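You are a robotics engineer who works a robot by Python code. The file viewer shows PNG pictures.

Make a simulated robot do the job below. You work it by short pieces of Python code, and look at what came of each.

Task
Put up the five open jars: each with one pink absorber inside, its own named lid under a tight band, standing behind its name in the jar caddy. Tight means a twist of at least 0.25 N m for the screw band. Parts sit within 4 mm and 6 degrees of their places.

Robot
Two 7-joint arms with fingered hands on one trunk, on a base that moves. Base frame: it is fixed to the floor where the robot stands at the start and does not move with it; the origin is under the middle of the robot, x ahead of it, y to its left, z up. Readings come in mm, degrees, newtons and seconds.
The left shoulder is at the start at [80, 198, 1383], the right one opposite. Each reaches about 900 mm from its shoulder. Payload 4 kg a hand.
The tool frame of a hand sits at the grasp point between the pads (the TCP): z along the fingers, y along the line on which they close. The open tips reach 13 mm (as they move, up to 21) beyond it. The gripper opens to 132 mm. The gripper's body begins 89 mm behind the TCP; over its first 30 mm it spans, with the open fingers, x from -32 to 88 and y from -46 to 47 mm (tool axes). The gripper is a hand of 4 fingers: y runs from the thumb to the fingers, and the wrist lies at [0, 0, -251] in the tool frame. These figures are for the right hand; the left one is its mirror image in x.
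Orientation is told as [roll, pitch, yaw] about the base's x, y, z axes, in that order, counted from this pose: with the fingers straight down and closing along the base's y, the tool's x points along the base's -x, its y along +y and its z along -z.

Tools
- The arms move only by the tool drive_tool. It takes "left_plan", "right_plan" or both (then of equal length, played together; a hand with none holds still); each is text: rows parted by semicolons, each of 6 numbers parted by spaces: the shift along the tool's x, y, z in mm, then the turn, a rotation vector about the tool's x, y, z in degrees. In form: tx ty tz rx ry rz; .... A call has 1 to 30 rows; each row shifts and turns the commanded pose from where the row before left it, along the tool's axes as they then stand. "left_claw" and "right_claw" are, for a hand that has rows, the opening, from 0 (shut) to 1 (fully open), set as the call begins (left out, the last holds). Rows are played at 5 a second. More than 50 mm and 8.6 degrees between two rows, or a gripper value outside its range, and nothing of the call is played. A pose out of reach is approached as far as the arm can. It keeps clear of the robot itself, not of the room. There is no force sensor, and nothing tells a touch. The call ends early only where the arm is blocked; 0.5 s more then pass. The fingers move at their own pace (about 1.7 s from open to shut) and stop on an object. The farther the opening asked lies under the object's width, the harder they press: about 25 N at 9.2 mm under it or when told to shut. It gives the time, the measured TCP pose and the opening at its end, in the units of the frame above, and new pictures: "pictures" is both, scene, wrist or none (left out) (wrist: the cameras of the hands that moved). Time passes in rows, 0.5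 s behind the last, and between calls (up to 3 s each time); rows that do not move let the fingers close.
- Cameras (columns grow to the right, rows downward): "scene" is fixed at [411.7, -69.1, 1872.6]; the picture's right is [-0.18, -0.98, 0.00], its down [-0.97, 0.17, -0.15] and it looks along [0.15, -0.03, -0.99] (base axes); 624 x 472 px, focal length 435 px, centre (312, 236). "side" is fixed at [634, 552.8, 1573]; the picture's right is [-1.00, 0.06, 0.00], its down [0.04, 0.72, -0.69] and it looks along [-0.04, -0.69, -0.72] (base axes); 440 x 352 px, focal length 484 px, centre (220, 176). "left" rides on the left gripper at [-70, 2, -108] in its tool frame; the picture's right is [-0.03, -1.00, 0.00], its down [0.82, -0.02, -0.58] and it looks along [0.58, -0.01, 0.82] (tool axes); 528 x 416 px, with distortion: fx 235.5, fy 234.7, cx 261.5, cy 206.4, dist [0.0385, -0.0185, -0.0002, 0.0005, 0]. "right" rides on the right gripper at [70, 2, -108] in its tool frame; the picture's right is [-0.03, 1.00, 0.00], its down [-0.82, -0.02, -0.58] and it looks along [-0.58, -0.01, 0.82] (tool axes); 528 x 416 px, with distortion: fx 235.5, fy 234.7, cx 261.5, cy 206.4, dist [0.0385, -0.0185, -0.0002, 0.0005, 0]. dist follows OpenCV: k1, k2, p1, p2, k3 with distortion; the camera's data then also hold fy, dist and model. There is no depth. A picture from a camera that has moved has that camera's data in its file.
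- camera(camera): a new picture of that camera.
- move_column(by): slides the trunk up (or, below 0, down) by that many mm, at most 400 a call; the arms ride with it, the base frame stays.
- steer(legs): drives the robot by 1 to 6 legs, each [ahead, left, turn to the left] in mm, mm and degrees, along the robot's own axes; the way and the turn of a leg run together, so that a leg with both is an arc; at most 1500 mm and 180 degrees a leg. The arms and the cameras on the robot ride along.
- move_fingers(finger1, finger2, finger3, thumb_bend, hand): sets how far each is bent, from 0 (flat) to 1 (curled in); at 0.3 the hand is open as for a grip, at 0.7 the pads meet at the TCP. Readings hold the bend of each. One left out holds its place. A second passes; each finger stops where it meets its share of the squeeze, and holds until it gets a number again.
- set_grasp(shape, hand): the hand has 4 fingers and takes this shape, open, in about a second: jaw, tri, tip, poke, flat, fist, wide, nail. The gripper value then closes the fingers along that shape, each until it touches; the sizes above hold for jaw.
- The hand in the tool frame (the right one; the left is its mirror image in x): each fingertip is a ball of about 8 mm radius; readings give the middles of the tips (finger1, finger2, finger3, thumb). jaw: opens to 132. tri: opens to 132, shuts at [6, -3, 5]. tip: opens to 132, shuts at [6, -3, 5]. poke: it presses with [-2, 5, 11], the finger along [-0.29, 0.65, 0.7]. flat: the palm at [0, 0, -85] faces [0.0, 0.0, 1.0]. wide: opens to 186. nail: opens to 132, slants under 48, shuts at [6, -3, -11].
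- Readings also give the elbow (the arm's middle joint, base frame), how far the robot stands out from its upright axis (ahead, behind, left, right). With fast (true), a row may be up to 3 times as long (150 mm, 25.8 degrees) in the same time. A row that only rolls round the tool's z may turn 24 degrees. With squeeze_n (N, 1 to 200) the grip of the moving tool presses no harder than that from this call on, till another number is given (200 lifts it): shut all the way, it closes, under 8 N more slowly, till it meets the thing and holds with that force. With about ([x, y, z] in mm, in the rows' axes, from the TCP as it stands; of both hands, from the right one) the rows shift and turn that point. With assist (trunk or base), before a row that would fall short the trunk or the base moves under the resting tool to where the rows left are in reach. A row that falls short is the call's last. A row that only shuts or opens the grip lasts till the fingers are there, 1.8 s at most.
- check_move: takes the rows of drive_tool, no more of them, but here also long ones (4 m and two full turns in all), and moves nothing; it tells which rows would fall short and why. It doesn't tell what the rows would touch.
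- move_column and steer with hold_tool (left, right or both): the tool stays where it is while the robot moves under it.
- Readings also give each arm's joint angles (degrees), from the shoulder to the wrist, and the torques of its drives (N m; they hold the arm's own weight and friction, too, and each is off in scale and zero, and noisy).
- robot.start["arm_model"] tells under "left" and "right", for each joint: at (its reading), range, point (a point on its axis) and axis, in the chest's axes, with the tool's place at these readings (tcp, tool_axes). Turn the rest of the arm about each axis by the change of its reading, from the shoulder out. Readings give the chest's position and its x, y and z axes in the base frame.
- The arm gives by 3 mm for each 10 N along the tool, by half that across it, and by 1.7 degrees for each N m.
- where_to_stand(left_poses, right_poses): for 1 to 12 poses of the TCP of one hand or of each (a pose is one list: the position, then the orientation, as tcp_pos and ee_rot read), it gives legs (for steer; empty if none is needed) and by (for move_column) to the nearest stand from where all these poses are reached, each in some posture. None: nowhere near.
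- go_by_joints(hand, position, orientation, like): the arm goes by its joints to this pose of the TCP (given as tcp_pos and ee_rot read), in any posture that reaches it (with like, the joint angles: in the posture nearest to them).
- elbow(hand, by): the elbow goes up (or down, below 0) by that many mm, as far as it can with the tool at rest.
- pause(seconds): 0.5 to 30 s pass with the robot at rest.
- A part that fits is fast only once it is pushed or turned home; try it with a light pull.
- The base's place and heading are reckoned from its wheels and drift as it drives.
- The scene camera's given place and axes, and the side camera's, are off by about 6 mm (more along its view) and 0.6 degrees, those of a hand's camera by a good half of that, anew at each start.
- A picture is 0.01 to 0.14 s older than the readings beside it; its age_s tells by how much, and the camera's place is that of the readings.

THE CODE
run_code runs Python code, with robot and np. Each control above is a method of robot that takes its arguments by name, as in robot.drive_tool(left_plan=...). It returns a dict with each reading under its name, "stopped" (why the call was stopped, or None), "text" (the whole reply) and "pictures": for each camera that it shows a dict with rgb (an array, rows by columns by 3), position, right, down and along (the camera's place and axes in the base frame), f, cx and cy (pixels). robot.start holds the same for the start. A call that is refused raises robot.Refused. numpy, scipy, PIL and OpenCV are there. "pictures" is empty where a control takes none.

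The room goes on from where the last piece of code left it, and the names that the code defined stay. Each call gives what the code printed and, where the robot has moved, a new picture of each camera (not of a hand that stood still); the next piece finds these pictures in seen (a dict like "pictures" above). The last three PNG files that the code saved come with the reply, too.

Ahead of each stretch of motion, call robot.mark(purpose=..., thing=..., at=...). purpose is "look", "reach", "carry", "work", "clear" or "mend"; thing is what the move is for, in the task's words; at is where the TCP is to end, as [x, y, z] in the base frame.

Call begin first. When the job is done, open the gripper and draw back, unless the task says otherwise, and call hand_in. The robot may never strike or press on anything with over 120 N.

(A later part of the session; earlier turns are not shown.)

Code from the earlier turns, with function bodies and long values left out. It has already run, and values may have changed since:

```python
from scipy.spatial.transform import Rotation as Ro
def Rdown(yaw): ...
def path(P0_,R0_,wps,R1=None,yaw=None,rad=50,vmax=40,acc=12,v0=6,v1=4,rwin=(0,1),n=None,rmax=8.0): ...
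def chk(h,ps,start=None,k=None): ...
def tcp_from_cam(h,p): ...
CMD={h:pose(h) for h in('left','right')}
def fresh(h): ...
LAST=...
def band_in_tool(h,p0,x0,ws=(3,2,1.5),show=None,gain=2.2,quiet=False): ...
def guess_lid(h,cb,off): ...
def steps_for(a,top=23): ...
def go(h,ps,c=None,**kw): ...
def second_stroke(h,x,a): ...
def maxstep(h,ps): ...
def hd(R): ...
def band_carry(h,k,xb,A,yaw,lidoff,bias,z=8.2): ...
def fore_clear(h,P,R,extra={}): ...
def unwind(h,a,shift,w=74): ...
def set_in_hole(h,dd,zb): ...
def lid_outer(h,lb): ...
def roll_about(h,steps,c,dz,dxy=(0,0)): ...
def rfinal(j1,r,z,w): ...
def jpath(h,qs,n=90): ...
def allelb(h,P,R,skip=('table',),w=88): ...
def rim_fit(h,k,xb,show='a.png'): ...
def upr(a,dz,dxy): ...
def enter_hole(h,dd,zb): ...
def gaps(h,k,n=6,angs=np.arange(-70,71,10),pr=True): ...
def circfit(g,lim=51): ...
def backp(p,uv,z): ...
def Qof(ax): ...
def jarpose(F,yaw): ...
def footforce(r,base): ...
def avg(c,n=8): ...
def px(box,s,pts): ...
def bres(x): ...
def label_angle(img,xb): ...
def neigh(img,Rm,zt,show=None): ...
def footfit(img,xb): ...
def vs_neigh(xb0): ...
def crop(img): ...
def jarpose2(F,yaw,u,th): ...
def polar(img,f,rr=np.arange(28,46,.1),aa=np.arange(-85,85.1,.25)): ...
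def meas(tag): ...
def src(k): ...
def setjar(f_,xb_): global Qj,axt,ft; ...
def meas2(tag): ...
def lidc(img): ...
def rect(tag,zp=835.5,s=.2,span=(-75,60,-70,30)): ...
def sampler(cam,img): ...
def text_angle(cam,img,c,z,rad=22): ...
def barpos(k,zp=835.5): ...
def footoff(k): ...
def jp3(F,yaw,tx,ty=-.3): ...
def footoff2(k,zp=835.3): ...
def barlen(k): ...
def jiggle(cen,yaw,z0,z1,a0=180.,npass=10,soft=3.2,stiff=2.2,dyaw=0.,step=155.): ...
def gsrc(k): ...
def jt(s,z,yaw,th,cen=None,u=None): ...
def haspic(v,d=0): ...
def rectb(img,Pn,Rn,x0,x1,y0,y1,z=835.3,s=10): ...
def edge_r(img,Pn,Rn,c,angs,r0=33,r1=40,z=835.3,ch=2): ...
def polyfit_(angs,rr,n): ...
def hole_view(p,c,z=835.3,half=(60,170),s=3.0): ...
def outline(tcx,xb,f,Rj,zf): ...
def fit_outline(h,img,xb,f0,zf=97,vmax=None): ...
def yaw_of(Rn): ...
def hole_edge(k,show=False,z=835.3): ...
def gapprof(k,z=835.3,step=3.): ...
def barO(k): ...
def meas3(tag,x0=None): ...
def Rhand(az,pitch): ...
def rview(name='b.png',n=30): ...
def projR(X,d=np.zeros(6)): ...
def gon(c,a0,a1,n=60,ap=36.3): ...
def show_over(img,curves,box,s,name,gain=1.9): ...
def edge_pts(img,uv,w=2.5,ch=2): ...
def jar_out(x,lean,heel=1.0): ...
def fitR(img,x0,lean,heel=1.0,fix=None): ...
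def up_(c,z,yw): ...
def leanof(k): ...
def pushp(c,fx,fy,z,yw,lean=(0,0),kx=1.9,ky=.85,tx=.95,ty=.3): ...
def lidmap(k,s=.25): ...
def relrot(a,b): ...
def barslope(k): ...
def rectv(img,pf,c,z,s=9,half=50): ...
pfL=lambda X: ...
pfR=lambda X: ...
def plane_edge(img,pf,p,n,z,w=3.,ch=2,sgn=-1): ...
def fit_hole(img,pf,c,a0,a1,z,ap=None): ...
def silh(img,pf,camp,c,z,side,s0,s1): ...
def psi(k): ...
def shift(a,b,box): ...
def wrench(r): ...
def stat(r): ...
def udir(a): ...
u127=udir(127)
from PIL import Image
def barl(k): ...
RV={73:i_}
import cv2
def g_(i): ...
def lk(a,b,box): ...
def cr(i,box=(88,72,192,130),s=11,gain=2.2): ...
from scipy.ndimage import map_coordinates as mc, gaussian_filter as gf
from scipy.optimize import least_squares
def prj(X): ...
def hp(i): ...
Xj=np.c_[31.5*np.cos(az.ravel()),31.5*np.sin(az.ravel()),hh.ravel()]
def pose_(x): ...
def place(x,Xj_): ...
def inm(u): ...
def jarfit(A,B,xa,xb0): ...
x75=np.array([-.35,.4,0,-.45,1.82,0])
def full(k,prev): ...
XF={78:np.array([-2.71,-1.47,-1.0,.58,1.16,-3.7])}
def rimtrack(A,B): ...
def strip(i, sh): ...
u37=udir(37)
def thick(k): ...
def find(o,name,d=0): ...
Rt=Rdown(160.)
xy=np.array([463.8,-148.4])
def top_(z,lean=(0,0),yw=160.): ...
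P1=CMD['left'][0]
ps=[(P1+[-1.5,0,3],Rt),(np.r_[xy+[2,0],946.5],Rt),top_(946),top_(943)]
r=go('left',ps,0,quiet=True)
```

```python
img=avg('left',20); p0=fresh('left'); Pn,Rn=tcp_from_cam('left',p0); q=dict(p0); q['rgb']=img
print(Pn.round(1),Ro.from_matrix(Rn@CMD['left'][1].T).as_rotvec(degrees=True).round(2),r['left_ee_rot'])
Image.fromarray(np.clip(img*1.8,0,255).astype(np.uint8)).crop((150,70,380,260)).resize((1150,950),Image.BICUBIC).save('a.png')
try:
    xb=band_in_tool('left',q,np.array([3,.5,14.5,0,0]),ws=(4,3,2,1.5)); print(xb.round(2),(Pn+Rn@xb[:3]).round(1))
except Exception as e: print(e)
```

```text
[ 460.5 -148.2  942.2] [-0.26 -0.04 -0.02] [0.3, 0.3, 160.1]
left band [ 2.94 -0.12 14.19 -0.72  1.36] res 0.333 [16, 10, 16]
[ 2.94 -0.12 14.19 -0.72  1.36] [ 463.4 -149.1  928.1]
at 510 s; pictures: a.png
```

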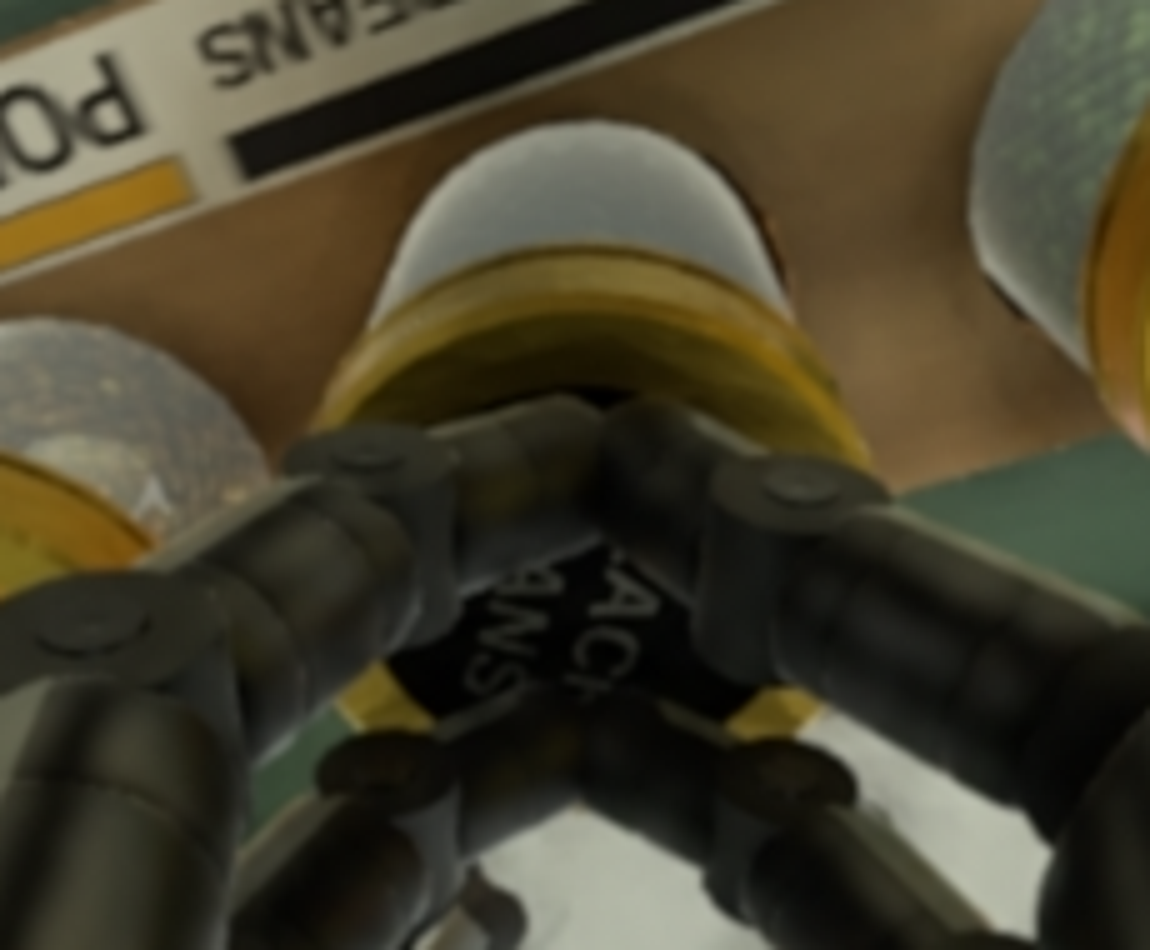

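```python
CMD['left']=(np.array([460.6,-148.5,942.7]),CMD['left'][1]); xy=np.array([463.6,-149.])
ps=[top_(942.2),top_(939),top_(932,-.7*u127),top_(926,-1.8*u127),top_(922.5,-3.2*u127),top_(922,-4.5*u127)]
r=go('left',ps,quiet=True); stat(r); print(r['left_grip_width'],r['left_fingertips'],r['left_tcp_pos'],CMD['left'][0].round(1),r['left_ee_rot'])
```

```text
t 512.1 F [-3.9  2.1 13.8] Mz 0.08 z 924.1 ez 2.4 twist -0.07 yaw 160.3
0.0 [[-17.7, 4.2, 3.8], [17.8, 3.7, 5.9], [17.7, -4.5, 3.9], [-19.1, -5.8, 4.0]] [468.0, -158.0, 924.1] [ 468.7 -155.8  921.7] [-2.0, -3.8, 160.3]
at 512 s; pictures: scene, left, side
```

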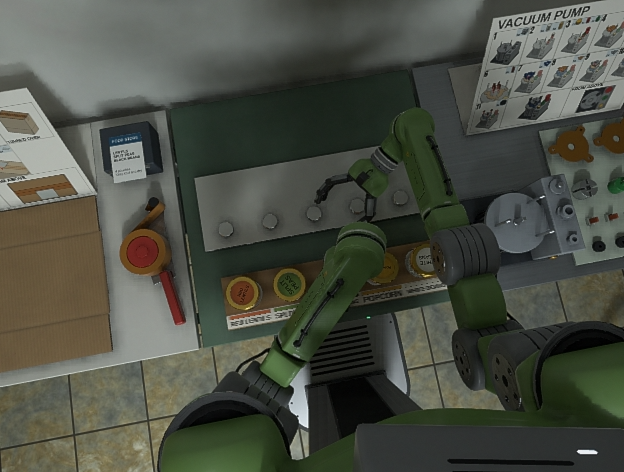

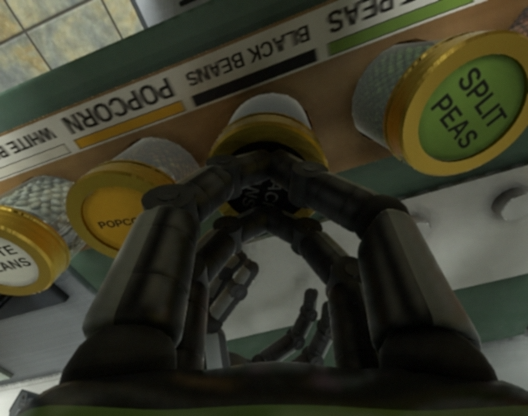

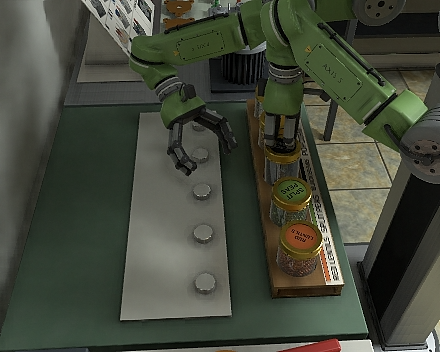

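```python
def rfit(k,x0):
    RV[k]=rview('b.png'); x,c_,n_,sh=jarfit(RV[75],RV[k],x75,np.array(x0,float)); XF[k]=x
    print(k,'thick',thick(k),'fit',x.round(2),round(c_,1),sh.round(2),'band patch',(lk(RV[86],RV[k],(40,0,110,22))-lk(RV[86],RV[k],(178,20,258,50))).round(2))
rfit(88,[-2.2,-1.4,-2.5,.5,-1,-4.2])
```

```text
88 thick [2.68, 8.11] fit [-0.31 -0.54 -3.95  0.73 -3.97 -7.23] 918.3 [0.63 0.3 ] band patch [-9.8  11.55]
at 512 s; pictures: b.png
```

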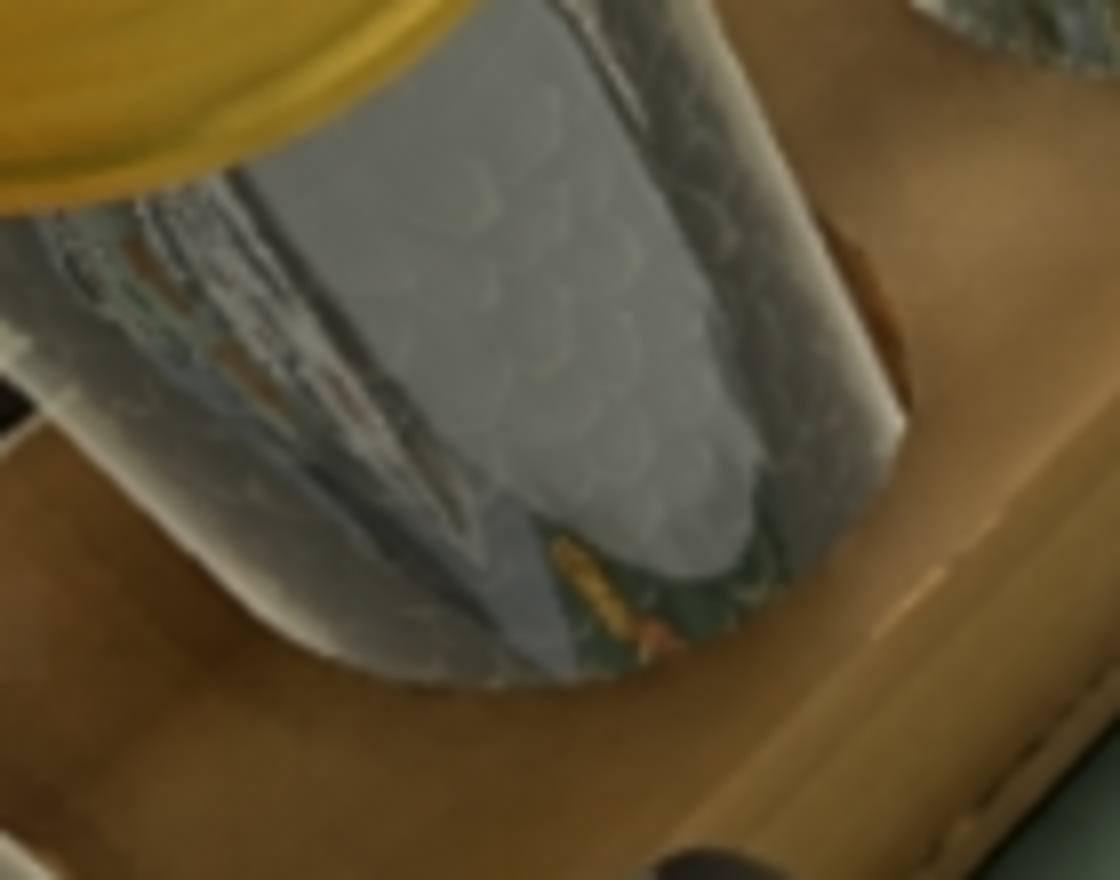

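```python
robot.mark(purpose='work',thing='press the black beans jar home in the jar caddy',at=[463.5,-148,921])
ps=[top_(919.5,-3.3*u127),top_(916.5,-1.8*u127),top_(913.5,-.5*u127),top_(912,.2*u127)]
r=go('left',ps,quiet=True); stat(r); print(r['left_grip_width'],r['left_fingertips'],r['left_tcp_pos'],CMD['left'][0].round(1),r['left_ee_rot'])
```

```text
t 513.2 F [ 1.8 -3.4 33.5] Mz 0.13 z 925.5 ez 13.5 twist -0.13 yaw 160.0
0.0 [[-17.2, 4.5, 3.9], [17.8, 3.7, 5.9], [18.1, -5.2, 4.9], [-19.6, -3.8, 2.8]] [467.0, -156.8, 925.5] [ 463.4 -148.7  912. ] [0.9, 0.0, 160.0]
at 513 s; pictures: scene, left, side
```

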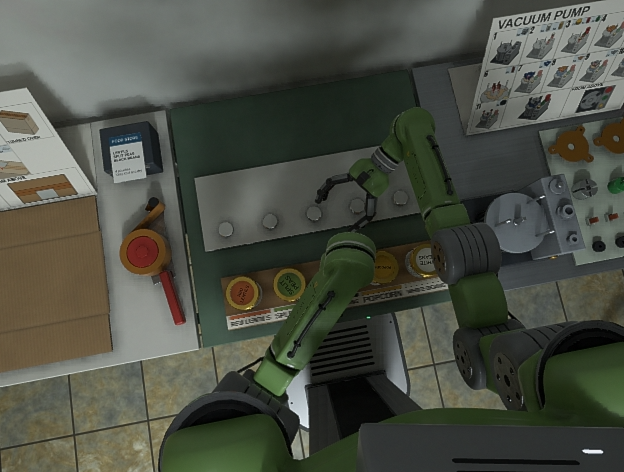

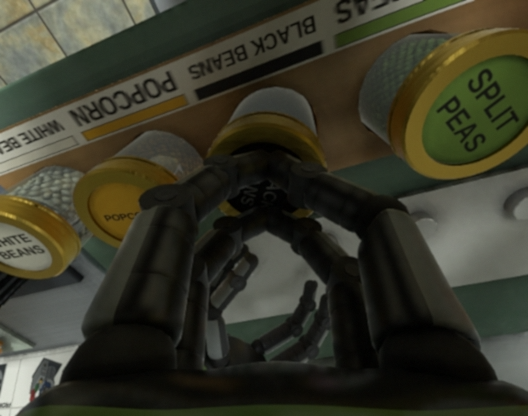

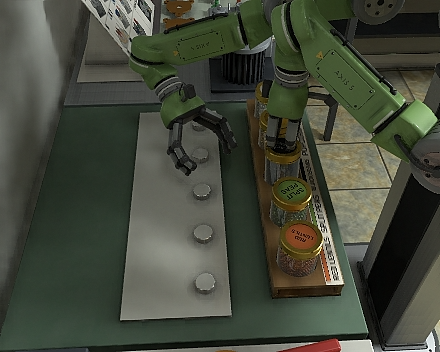

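```python
RV[89]=rview('b.png')
img=avg('left',20); p0=fresh('left'); Pn,Rn=tcp_from_cam('left',p0); q=dict(p0); q['rgb']=img
xb=band_in_tool('left',q,np.array([0,0,12.,0,0]),ws=(5,4,3,2,1.5)); print(xb.round(2),(Pn+Rn@xb[:3]).round(1),Pn.round(1))
Image.fromarray(np.clip(RV[89]*1.9,0,255).astype(np.uint8)).crop((0,0,320,260)).resize((1120,910),Image.BICUBIC).save('a.png')
```

```text
left band [-0.23  2.18 11.98  0.66  4.54] res 0.219 [19, 8, 16]
[-0.23  2.18 11.98  0.66  4.54] [ 465.4 -157.   914.9] [ 466.5 -154.9  926.9]
at 513 s; pictures: b.png, a.png
```

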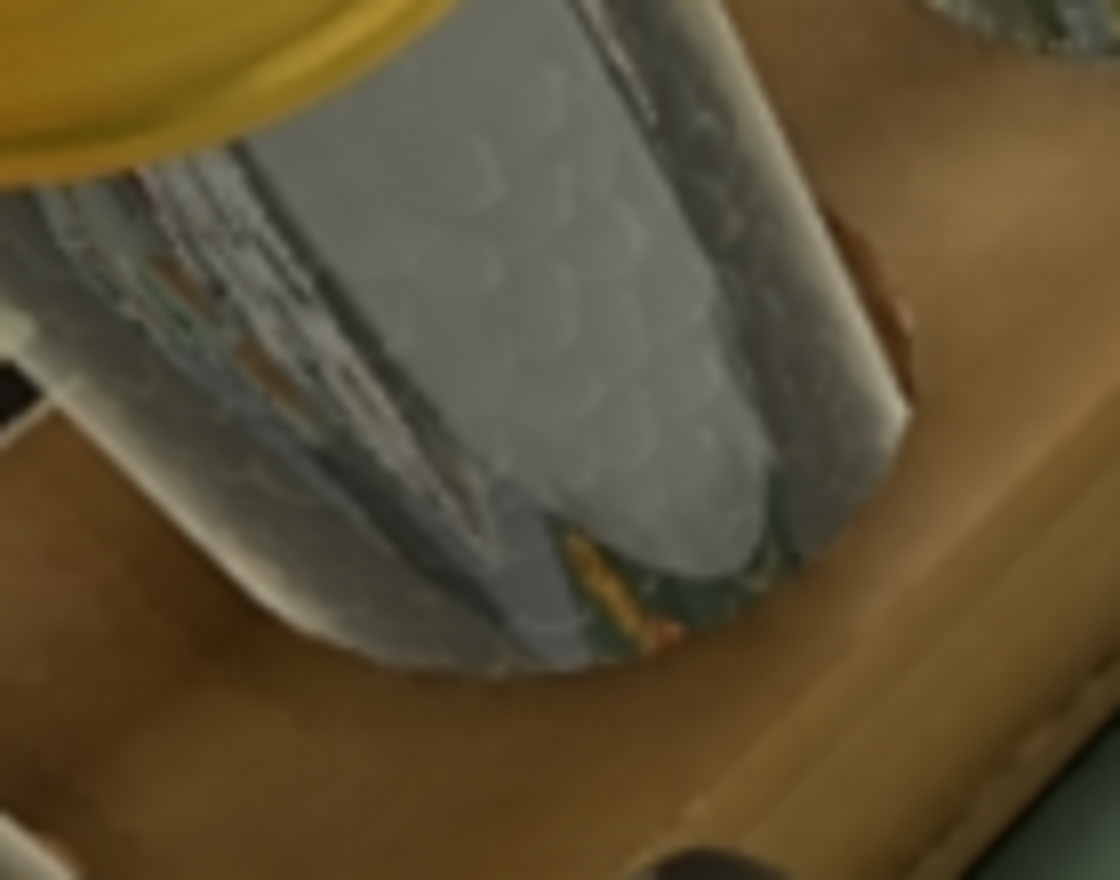

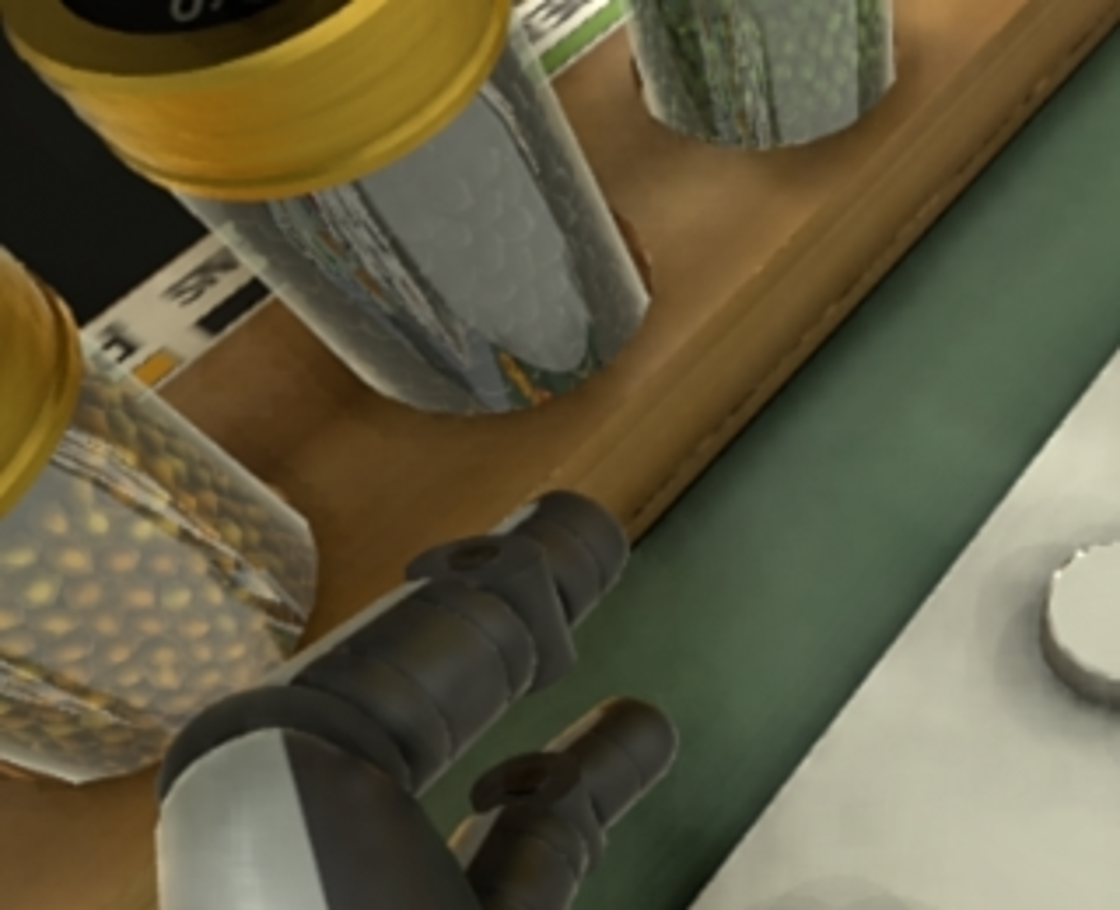

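```python
u105=udir(105)
ps=[top_(914.5,1.5*u105),top_(915,3*u105),top_(914.5,4.2*u105),top_(913.5,4.5*u105)]
r=go('left',ps,quiet=True); stat(r); print(r['left_grip_width'],r['left_fingertips'],r['left_tcp_pos'],CMD['left'][0].round(1),r['left_ee_rot'])
```

```text
t 514.1 F [ 4.  -7.9 33.9] Mz 0.29 z 927.0 ez 13.8 twist -0.29 yaw 160.5
0.0 [[-17.9, 5.4, 4.3], [17.8, 3.7, 5.9], [18.1, -5.2, 4.9], [-17.3, -3.0, 3.0]] [465.0, -149.7, 927.0] [ 461.4 -140.7  913.2] [4.6, 2.8, 160.5]
at 514 s; pictures: scene, left, side
```

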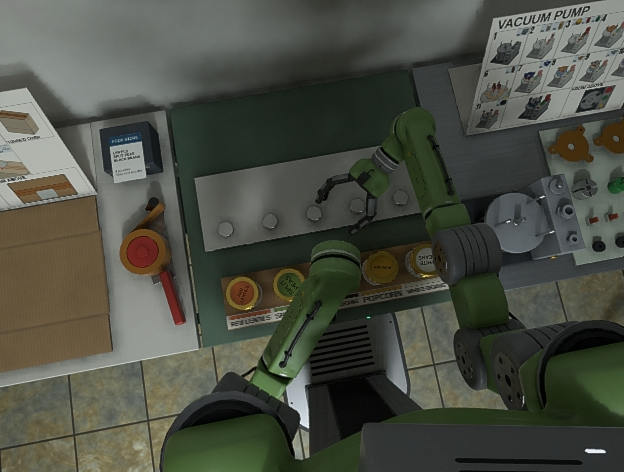

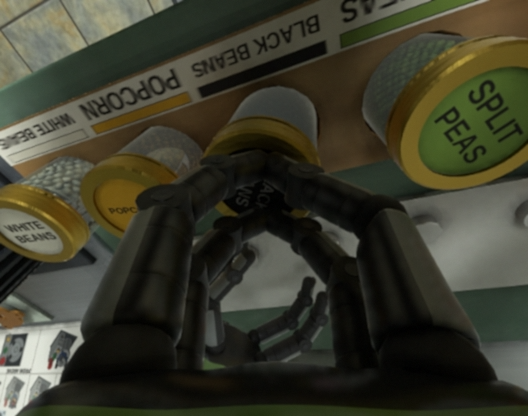

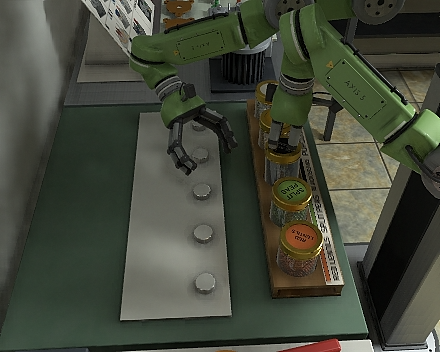

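```python
RV[90]=rview('b.png')
img=avg('left',20); p0=fresh('left'); Pn,Rn=tcp_from_cam('left',p0); q=dict(p0); q['rgb']=img
xb=band_in_tool('left',q,np.array([0,2,12.,0,0]),ws=(5,4,3,2,1.5)); print(xb.round(2),(Pn+Rn@xb[:3]).round(1),Pn.round(1))
Image.fromarray(np.clip(RV[90]*1.9,0,255).astype(np.uint8)).crop((0,0,320,260)).resize((1120,910),Image.BICUBIC).save('b.png')
```

```text
left band [ 4.22  2.88 19.6   5.4   2.89] res 0.408 [10, 9, 9]
[ 4.22  2.88 19.6   5.4   2.89] [ 468.5 -154.8  908.2] [ 465.2 -148.9  927.3]
at 514 s; pictures: b.png
```

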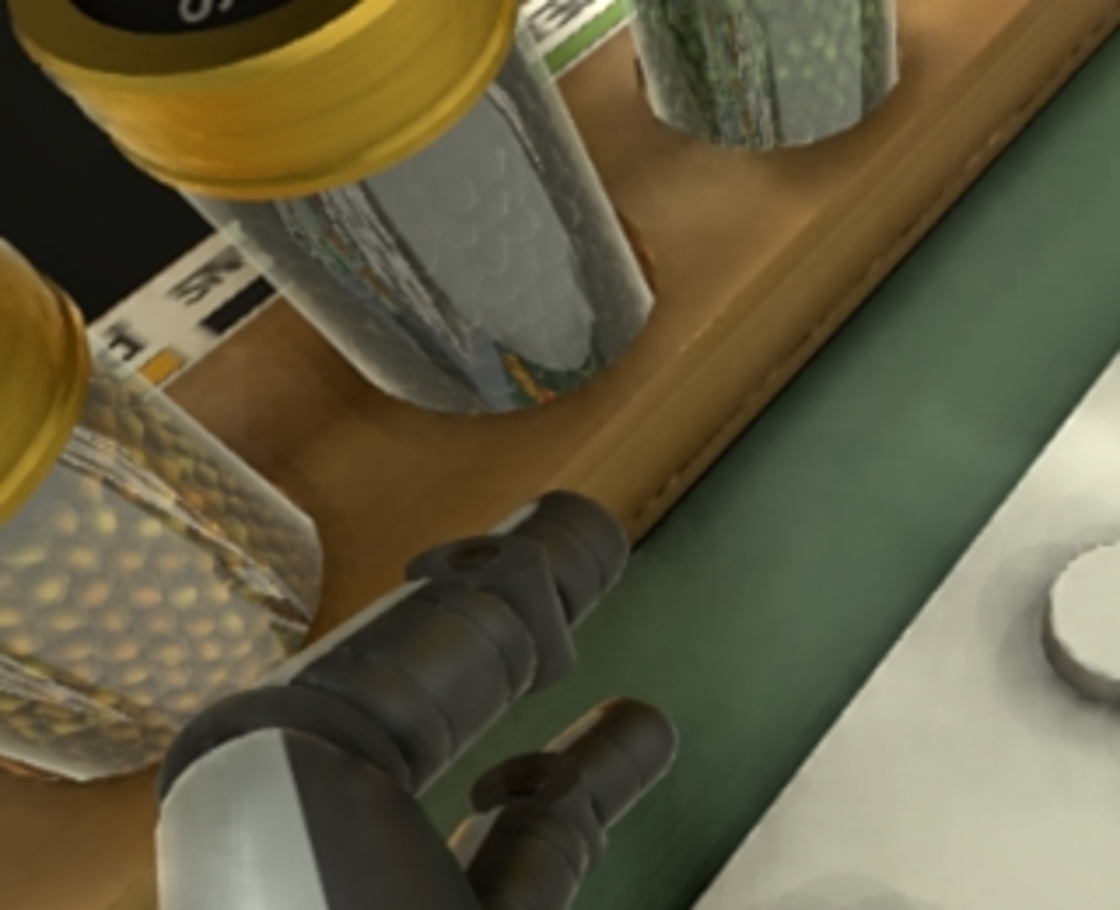

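```python
Pc1,Rc1=CMD['left']; d_=np.r_[udir(103),0]
ps=[(Pc1+d_*a+[0,0,dz],Rc1) for a,dz in [(2,1.5),(4,2.5),(6,3),(7.5,3)]]
r=go('left',ps,quiet=True); stat(r); print(r['left_grip_width'],r['left_fingertips'],r['left_tcp_pos'],CMD['left'][0].round(1),r['left_ee_rot'])
```

```text
t 515.2 F [  6.9 -13.9  28.3] Mz 0.41 z 928.5 ez 12.3 twist -0.42 yaw 160.8
0.0 [[-17.9, 7.4, 4.8], [17.8, 3.7, 5.9], [18.1, -5.2, 4.9], [-17.2, -1.5, 2.3]] [464.4, -145.2, 928.5] [ 459.7 -133.4  916.2] [5.1, 3.1, 160.8]
at 515 s; pictures: scene, left, side
```

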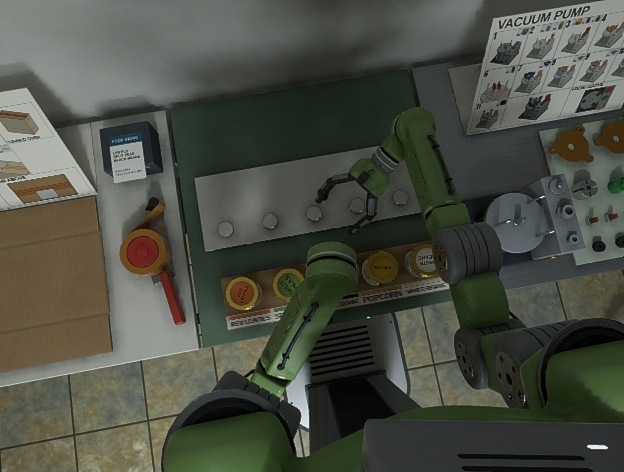

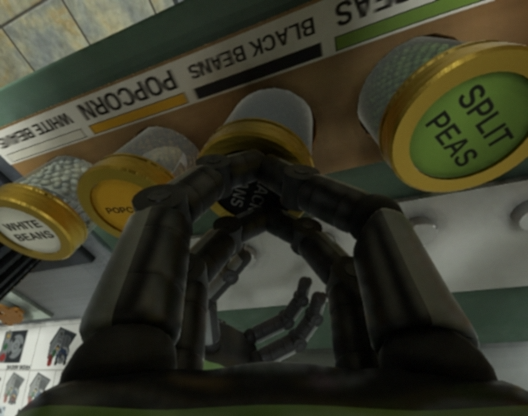

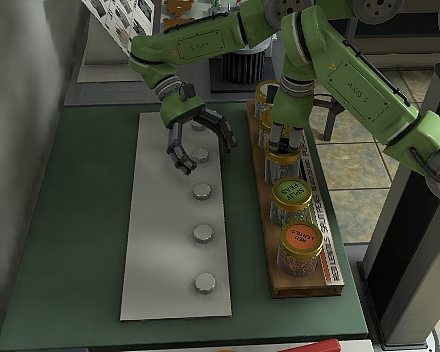

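```python
RV[91]=rview('b.png')
Image.fromarray(np.clip(RV[91]*1.9,0,255).astype(np.uint8)).crop((0,0,320,260)).resize((1120,910),Image.BICUBIC).save('b.png')
print(lk(RV[90],RV[91],(20,20,140,62))-lk(RV[90],RV[91],(178,20,258,50)))
```

```text
[ 0.23748259 -0.92085473]
at 515 s; pictures: b.png
```

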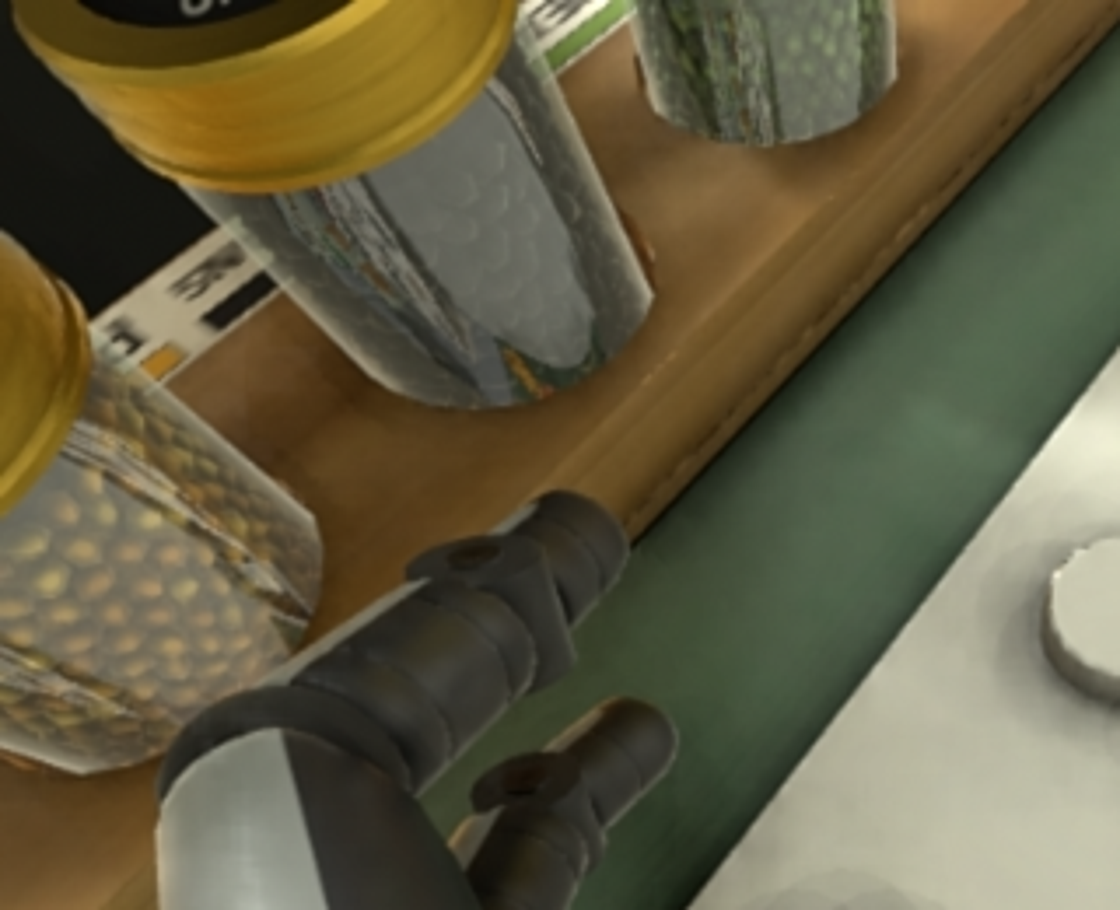

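```python
from scipy.ndimage import spline_filter
mskB=np.zeros((416,528),np.uint8); cv2.fillPoly(mskB,[np.round(np.array([(385,180),(470,120),(520,160),(565,260),(578,330),(550,358),(500,335),(440,250)])/3.5).astype(np.int32)],1)
def jarfit2(A,B,xa,inits,wl=(1.2,1.5)):
    sh=(lk(A,B,(178,20,258,50))+lk(A,B,(350,65,405,120)))/2; ua=prj(place(xa,Xj)); Hb=spline_filter(hp(B)); Ha=hp(A); out=[]
    for x0 in inits:
        x0=np.array(x0,float); ub=prj(place(x0,Xj))+sh
        m=inm(ua)&(mc(mskB.astype(float),[ub[:,1],ub[:,0]],order=0)>.5); X=Xj[m]; a=mc(Ha,[ua[m,1],ua[m,0]],order=3)
        def res(x):
            u=prj(place(x,X))+sh; return np.r_[(mc(Hb,[u[:,1],u[:,0]],order=3,prefilter=False)-a)/.35/3,(x[:2]-x0[:2])/wl[0],(x[3:5]-x0[3:5])/wl[1]]
        s=least_squares(res,x0,loss='soft_l1',max_nfev=25); u=prj(place(s.x,X))+sh
        out.append((np.corrcoef(mc(Hb,[u[:,1],u[:,0]],order=3,prefilter=False),a)[0,1],m.sum(),s.x))
    out.sort(key=lambda t:-t[0]); return out
for k in (90,):
    o=jarfit2(RV[75],RV[k],x75,[[-1.5,.5,dz,1.3,-5.5,dy] for dz in (-16,-18,-20,-22,-24) for dy in (-10,-7,-4,-1,2)])
    for c_,n_,x in o[:5]: print(k,round(c_,2),n_,x.round(2))
```

```text
90 0.78 1693 [ -4.91   1.78 -19.45   1.48  -4.65  -3.29]
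90 0.78 1608 [ -4.61   1.4  -19.39   1.37  -4.45  -3.13]
90 0.77 1853 [ -4.56   1.74 -19.12   1.52  -4.73  -3.45]
90 0.75 1787 [ -4.83   1.53 -19.68   1.28  -4.48  -3.02]
90 0.75 1702 [ -4.66   1.43 -19.73   1.14  -4.37  -3.06]
at 515 s; pictures: none, as the robot has not moved
```

```python
Pb=np.array([460.1,-134.8,912.5]); e_=np.r_[udir(13),0]
ps=[(Pb+e_*a+[0,0,dz],Rc1) for a,dz in [(3,1.5),(7,0),(5,0),(-2,0),(-7,0),(-5,0),(0,0)]]
r=go('left',ps,quiet=True); stat(r); print(r['left_grip_width'],r['left_fingertips'],r['left_tcp_pos'],CMD['left'][0].round(1),r['left_ee_rot'])
```

```text
t 517.0 F [ 5.1 -7.8 36.6] Mz 0.25 z 928.6 ez 16.1 twist -0.25 yaw 160.4
0.0 [[-17.9, 8.6, 4.2], [17.8, 3.7, 5.9], [18.1, -5.2, 4.9], [-16.2, 0.7, 2.4]] [464.3, -145.7, 928.6] [ 460.1 -134.8  912.5] [4.7, 3.1, 160.4]
at 517 s; pictures: scene, side
```

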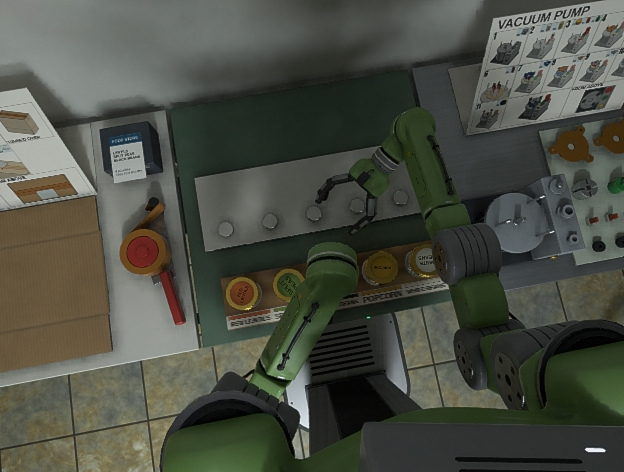

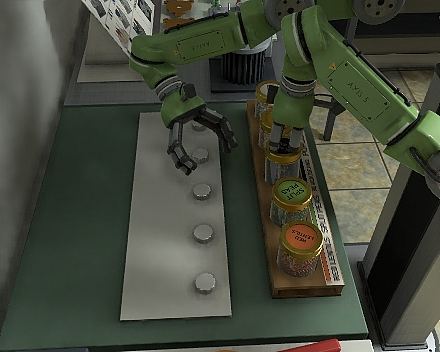

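```python
RV[92]=rview('b.png')
Image.fromarray(np.clip(RV[92]*1.9,0,255).astype(np.uint8)).crop((0,0,320,260)).resize((1120,910),Image.BICUBIC).save('b.png')
print(lk(RV[90],RV[92],(20,20,140,62))-lk(RV[90],RV[92],(178,20,258,50)))
```

```text
[ 0.44452159 -0.17661035]
at 517 s; pictures: b.png
```

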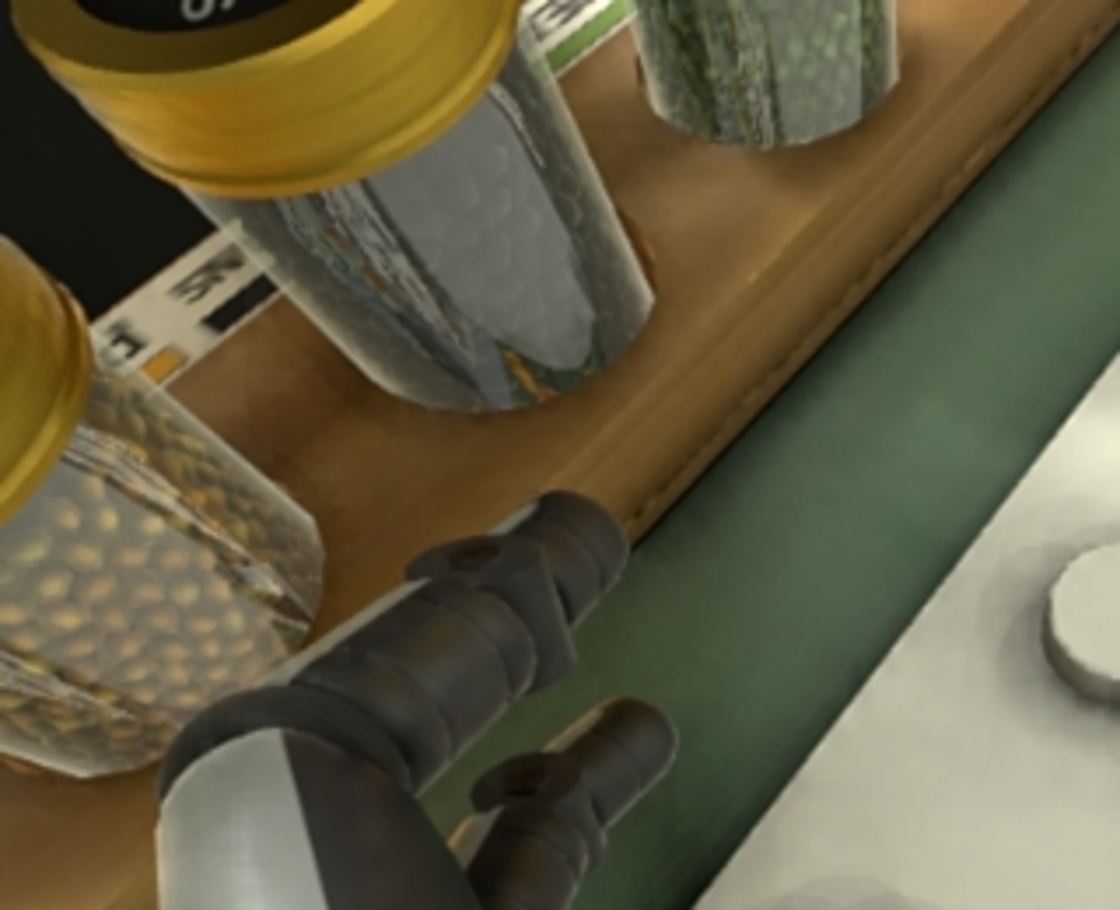

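```python
robot.mark(purpose='mend',thing='straighten the leaning black beans jar',at=[465,-155,940])
Pc1,Rc1=CMD['left']
ps=[(np.array([462.5,-140,921.]),Rc1),(np.array([464,-145.5,929.]),Rc1)]
ps+=path(ps[-1][0],Rc1,[np.array([465.,-154,944])],R1=Rdown(165.),vmax=8,v0=7,v1=4)
r=go('left',ps[:3],quiet=True)
r=go('left',ps[3:]+[ps[-1]]*3,72,quiet=True); stat(r); print(r['left_grip_width'],r['left_fingertips'],r['left_tcp_pos'],CMD['left'][0].round(1),r['left_ee_rot'])
```

```text
t 519.2 F [-1.   0.6  4.5] Mz 0.01 z 946.2 ez 2.2 twist -0.01 yaw 165.0
71.2 [[-18.0, 43.8, 4.4], [18.2, 42.7, 4.7], [18.2, -44.3, 4.4], [-18.4, -43.7, 5.4]] [464.8, -155.1, 946.2] [ 465. -154.  944.] [0.2, 0.3, 165.0]
at 519 s; pictures: scene, left, side
```

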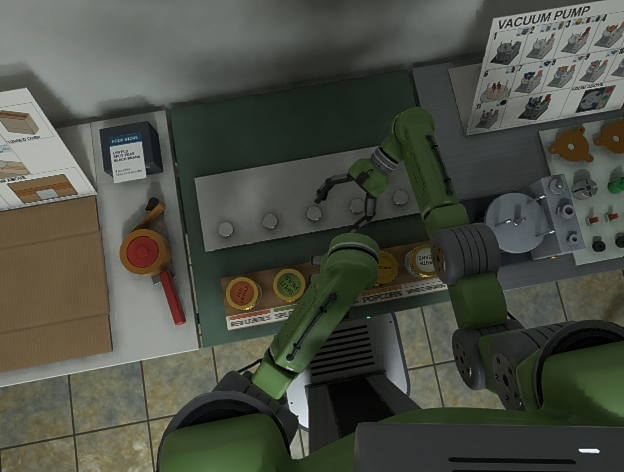

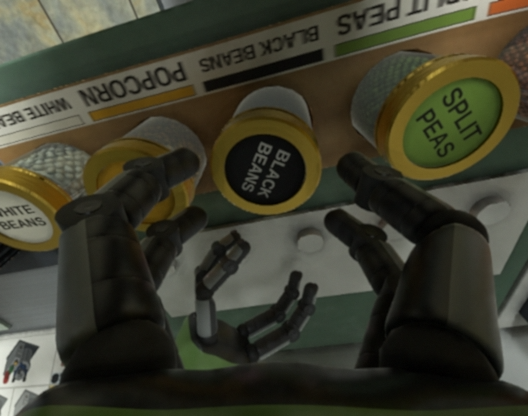

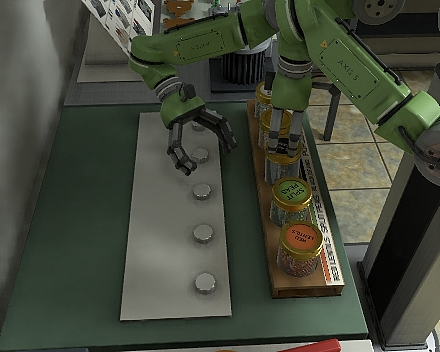

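```python
img=avg('left',30); p0=fresh('left'); Pn,Rn=tcp_from_cam('left',p0); q=dict(p0); q['rgb']=img
xb=band_in_tool('left',q,np.array([0,1,30.,0,0]),ws=(8,6,4,3,2,1.5)); print(xb.round(2),(Pn+Rn@xb[:3]).round(1),Pn.round(1))
Image.fromarray(np.clip(img*1.8,0,255).astype(np.uint8)).resize((1320,1040),Image.BICUBIC).save('a.png')
RV[93]=rview('b.png'); Image.fromarray(np.clip(RV[93]*1.9,0,255).astype(np.uint8)).crop((0,0,320,260)).resize((1120,910),Image.BICUBIC).save('b.png')
print(lk(RV[90],RV[93],(20,20,140,62))-lk(RV[90],RV[93],(178,20,258,50)))
```

```text
left band [ 0.24  0.72 30.27  5.11 -4.17] res 0.184 [30, 26, 12]
[ 0.24  0.72 30.27  5.11 -4.17] [ 465.1 -155.7  914.6] [ 464.8 -154.8  944.9]
[-1.05666358  0.56150588]
at 519 s; pictures: a.png, b.png
```

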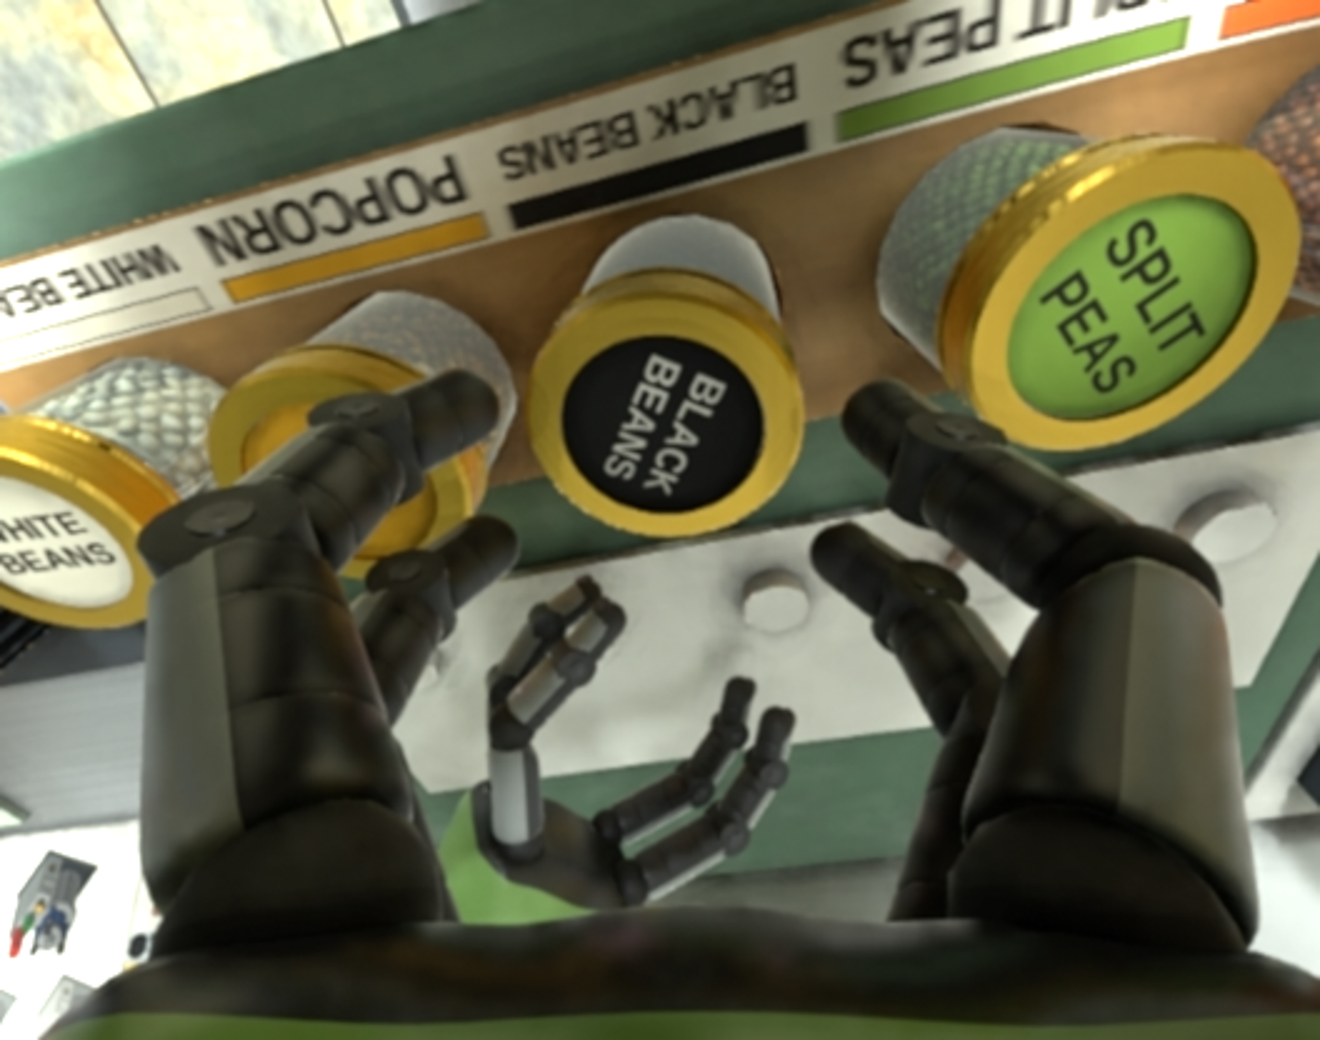

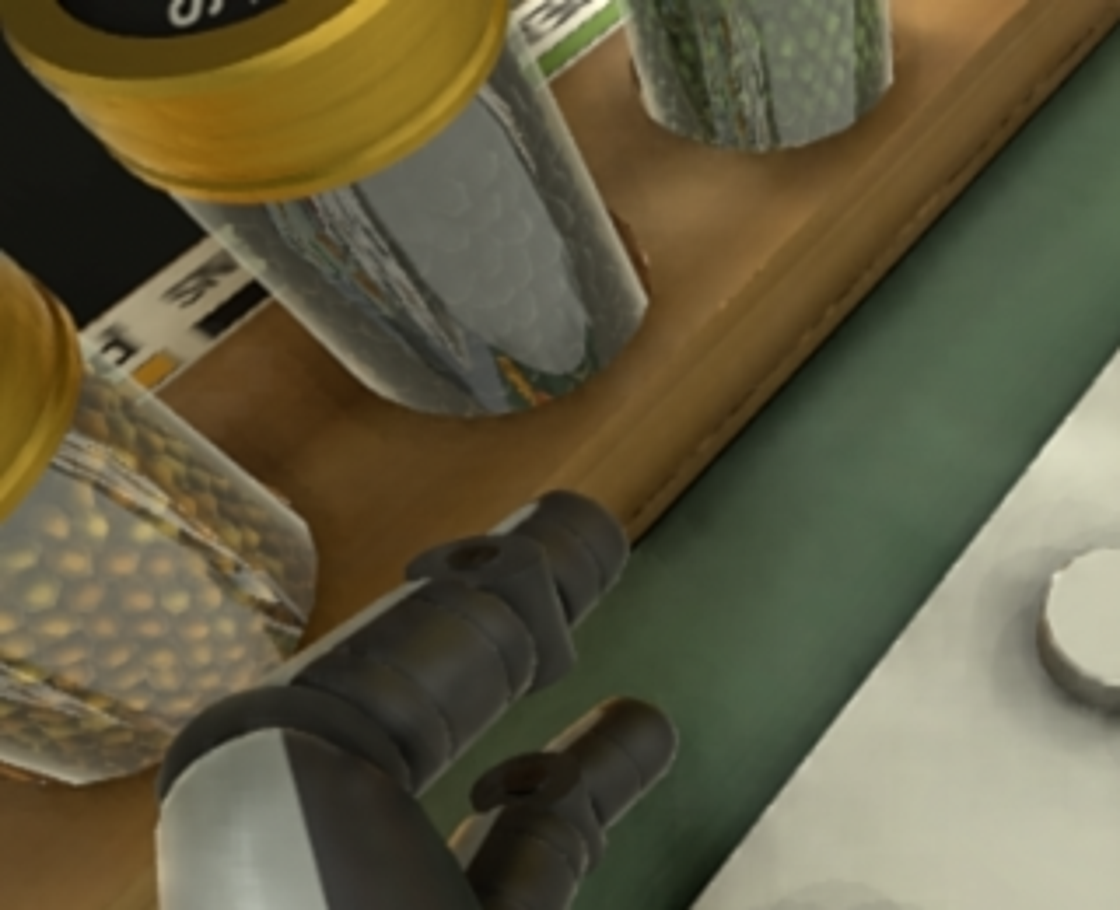

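```python
def Rlean(l):
    l=np.array(l,float); a=np.linalg.norm(l)+1e-9; return Ro.from_rotvec(np.radians(a)*np.cross([0,0,1.],np.r_[l/a,0])).as_matrix()
Pc1,Rc1=CMD['left']; Bt=Pc1+Rc1@xb[:3]; L0=5.3*udir(285)
Rg=Rlean(L0)@Rdown(165.); Pg=Bt-Rg@np.array([0,0.2,-1.5]); print(Bt.round(1),Pg.round(1))
robot.mark(purpose='mend',thing='grip the band of the leaning black beans jar',at=Pg.round(0).tolist())
ps=path(Pc1,Rc1,[Pg-Rg[:,2]*16,Pg],R1=Rg,rad=10,vmax=10,v0=6,v1=3,rwin=(0,.6))
chk('left',ps)
r=go('left',ps,70,quiet=True); print(r['left_tcp_pos'],r['left_ee_rot'])
r=go('left',[ps[-1]],50,quiet=True,squeeze_n=24); stat(r); print(r['left_grip_width'],r['left_fingertips'],r['left_tcp_pos'])
```

```text
[ 465.1 -154.8  913.7] [ 465.1 -154.4  912.3]
left 4 1 every row is in reach
[464.8, -155.9, 913.8] [-4.2, -2.6, 165.1]
   t 521.4 F [-0.6 -0.2  2.8] Mz -0.01 z 913.9 ez 1.6 twist 0.02 yaw 165.1
59.5 [[-18.0, 39.0, 5.2], [17.4, 38.0, 5.3], [17.6, -37.4, 4.5], [-18.1, -38.3, 5.0]] [464.7, -155.8, 913.9]
at 521 s; pictures: scene, left, side
```

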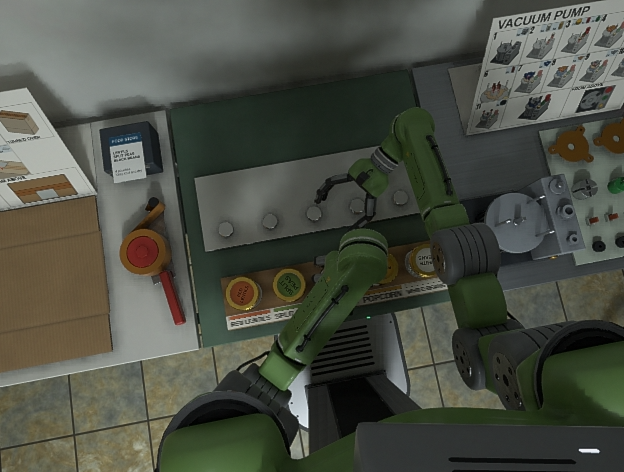

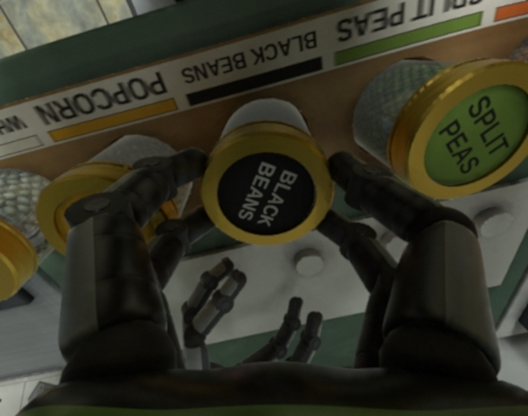

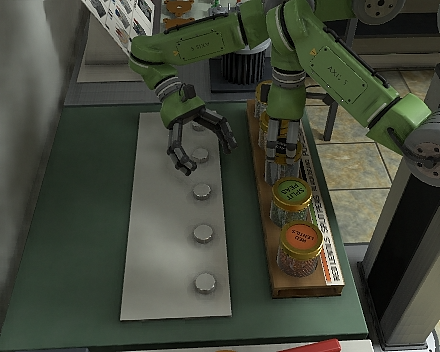

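```python
def bandnow(x0,show=None):
    img=avg('left',20); p0=fresh('left'); Pn,Rn=tcp_from_cam('left',p0); q=dict(p0); q['rgb']=img
    xb=band_in_tool('left',q,np.array(x0,float),ws=(6,4,3,2,1.5),quiet=True); ax=Rn@Ro.from_rotvec(np.radians([xb[3],xb[4],0])).apply([0,0,1.])
    print('band in tool',xb.round(2),'base',(Pn+Rn@xb[:3]).round(1),'lean',(-np.degrees(ax[:2])).round(1),'label',label_angle(img,xb),'TCP',Pn.round(1)); return xb,img
xb,img=bandnow([0,0,-1.5,0,0])
```

```text
band in tool [-0.51  0.23 -0.52  0.22 -0.64] base [ 463.6 -154.5  912.8] lean [ 2.1 -5.2] label 110.0 TCP [ 464.1 -154.4  912.3]
at 521 s; pictures: none, as the robot has not moved
```

```python
robot.mark(purpose='mend',thing='straighten the leaning black beans jar and seat it',at=[463.5,-147,906])
def wig(dl,do,dz,dyaw=0.):
    return Pg+np.r_[np.radians(np.array(dl))*84,dz], Rlean(L0+np.array(do))@Rdown(165.+dyaw)
dl0=9*udir(112); do0=5.3*udir(105)
ps=[wig(dl0*.35,do0*.35,-3),wig(dl0*.7,do0*.7,-7),wig(dl0+2*u37,do0+u37,-10)]
for a in (6,7,2,-4,-7,-4,0): ps.append(wig(dl0+a*u37,do0+a*.45*u37,-10))
r=go('left',ps,quiet=True); stat(r); print(r['left_grip_width'],r['left_fingertips'],r['left_tcp_pos'],CMD['left'][0].round(1),r['left_ee_rot'])
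```

```text
t 523.9 F [ 7.  -6.6 19.5] Mz -0.01 z 911.7 ez 9.4 twist 0.01 yaw 165.1
57.2 [[-17.5, 41.3, 4.6], [18.1, 40.1, 6.5], [18.3, -32.2, 4.1], [-18.6, -33.0, 3.6]] [464.7, -150.3, 911.7] [ 460.1 -142.2  902.3] [-0.4, 0.6, 165.1]
at 524 s; pictures: scene, left, side
```

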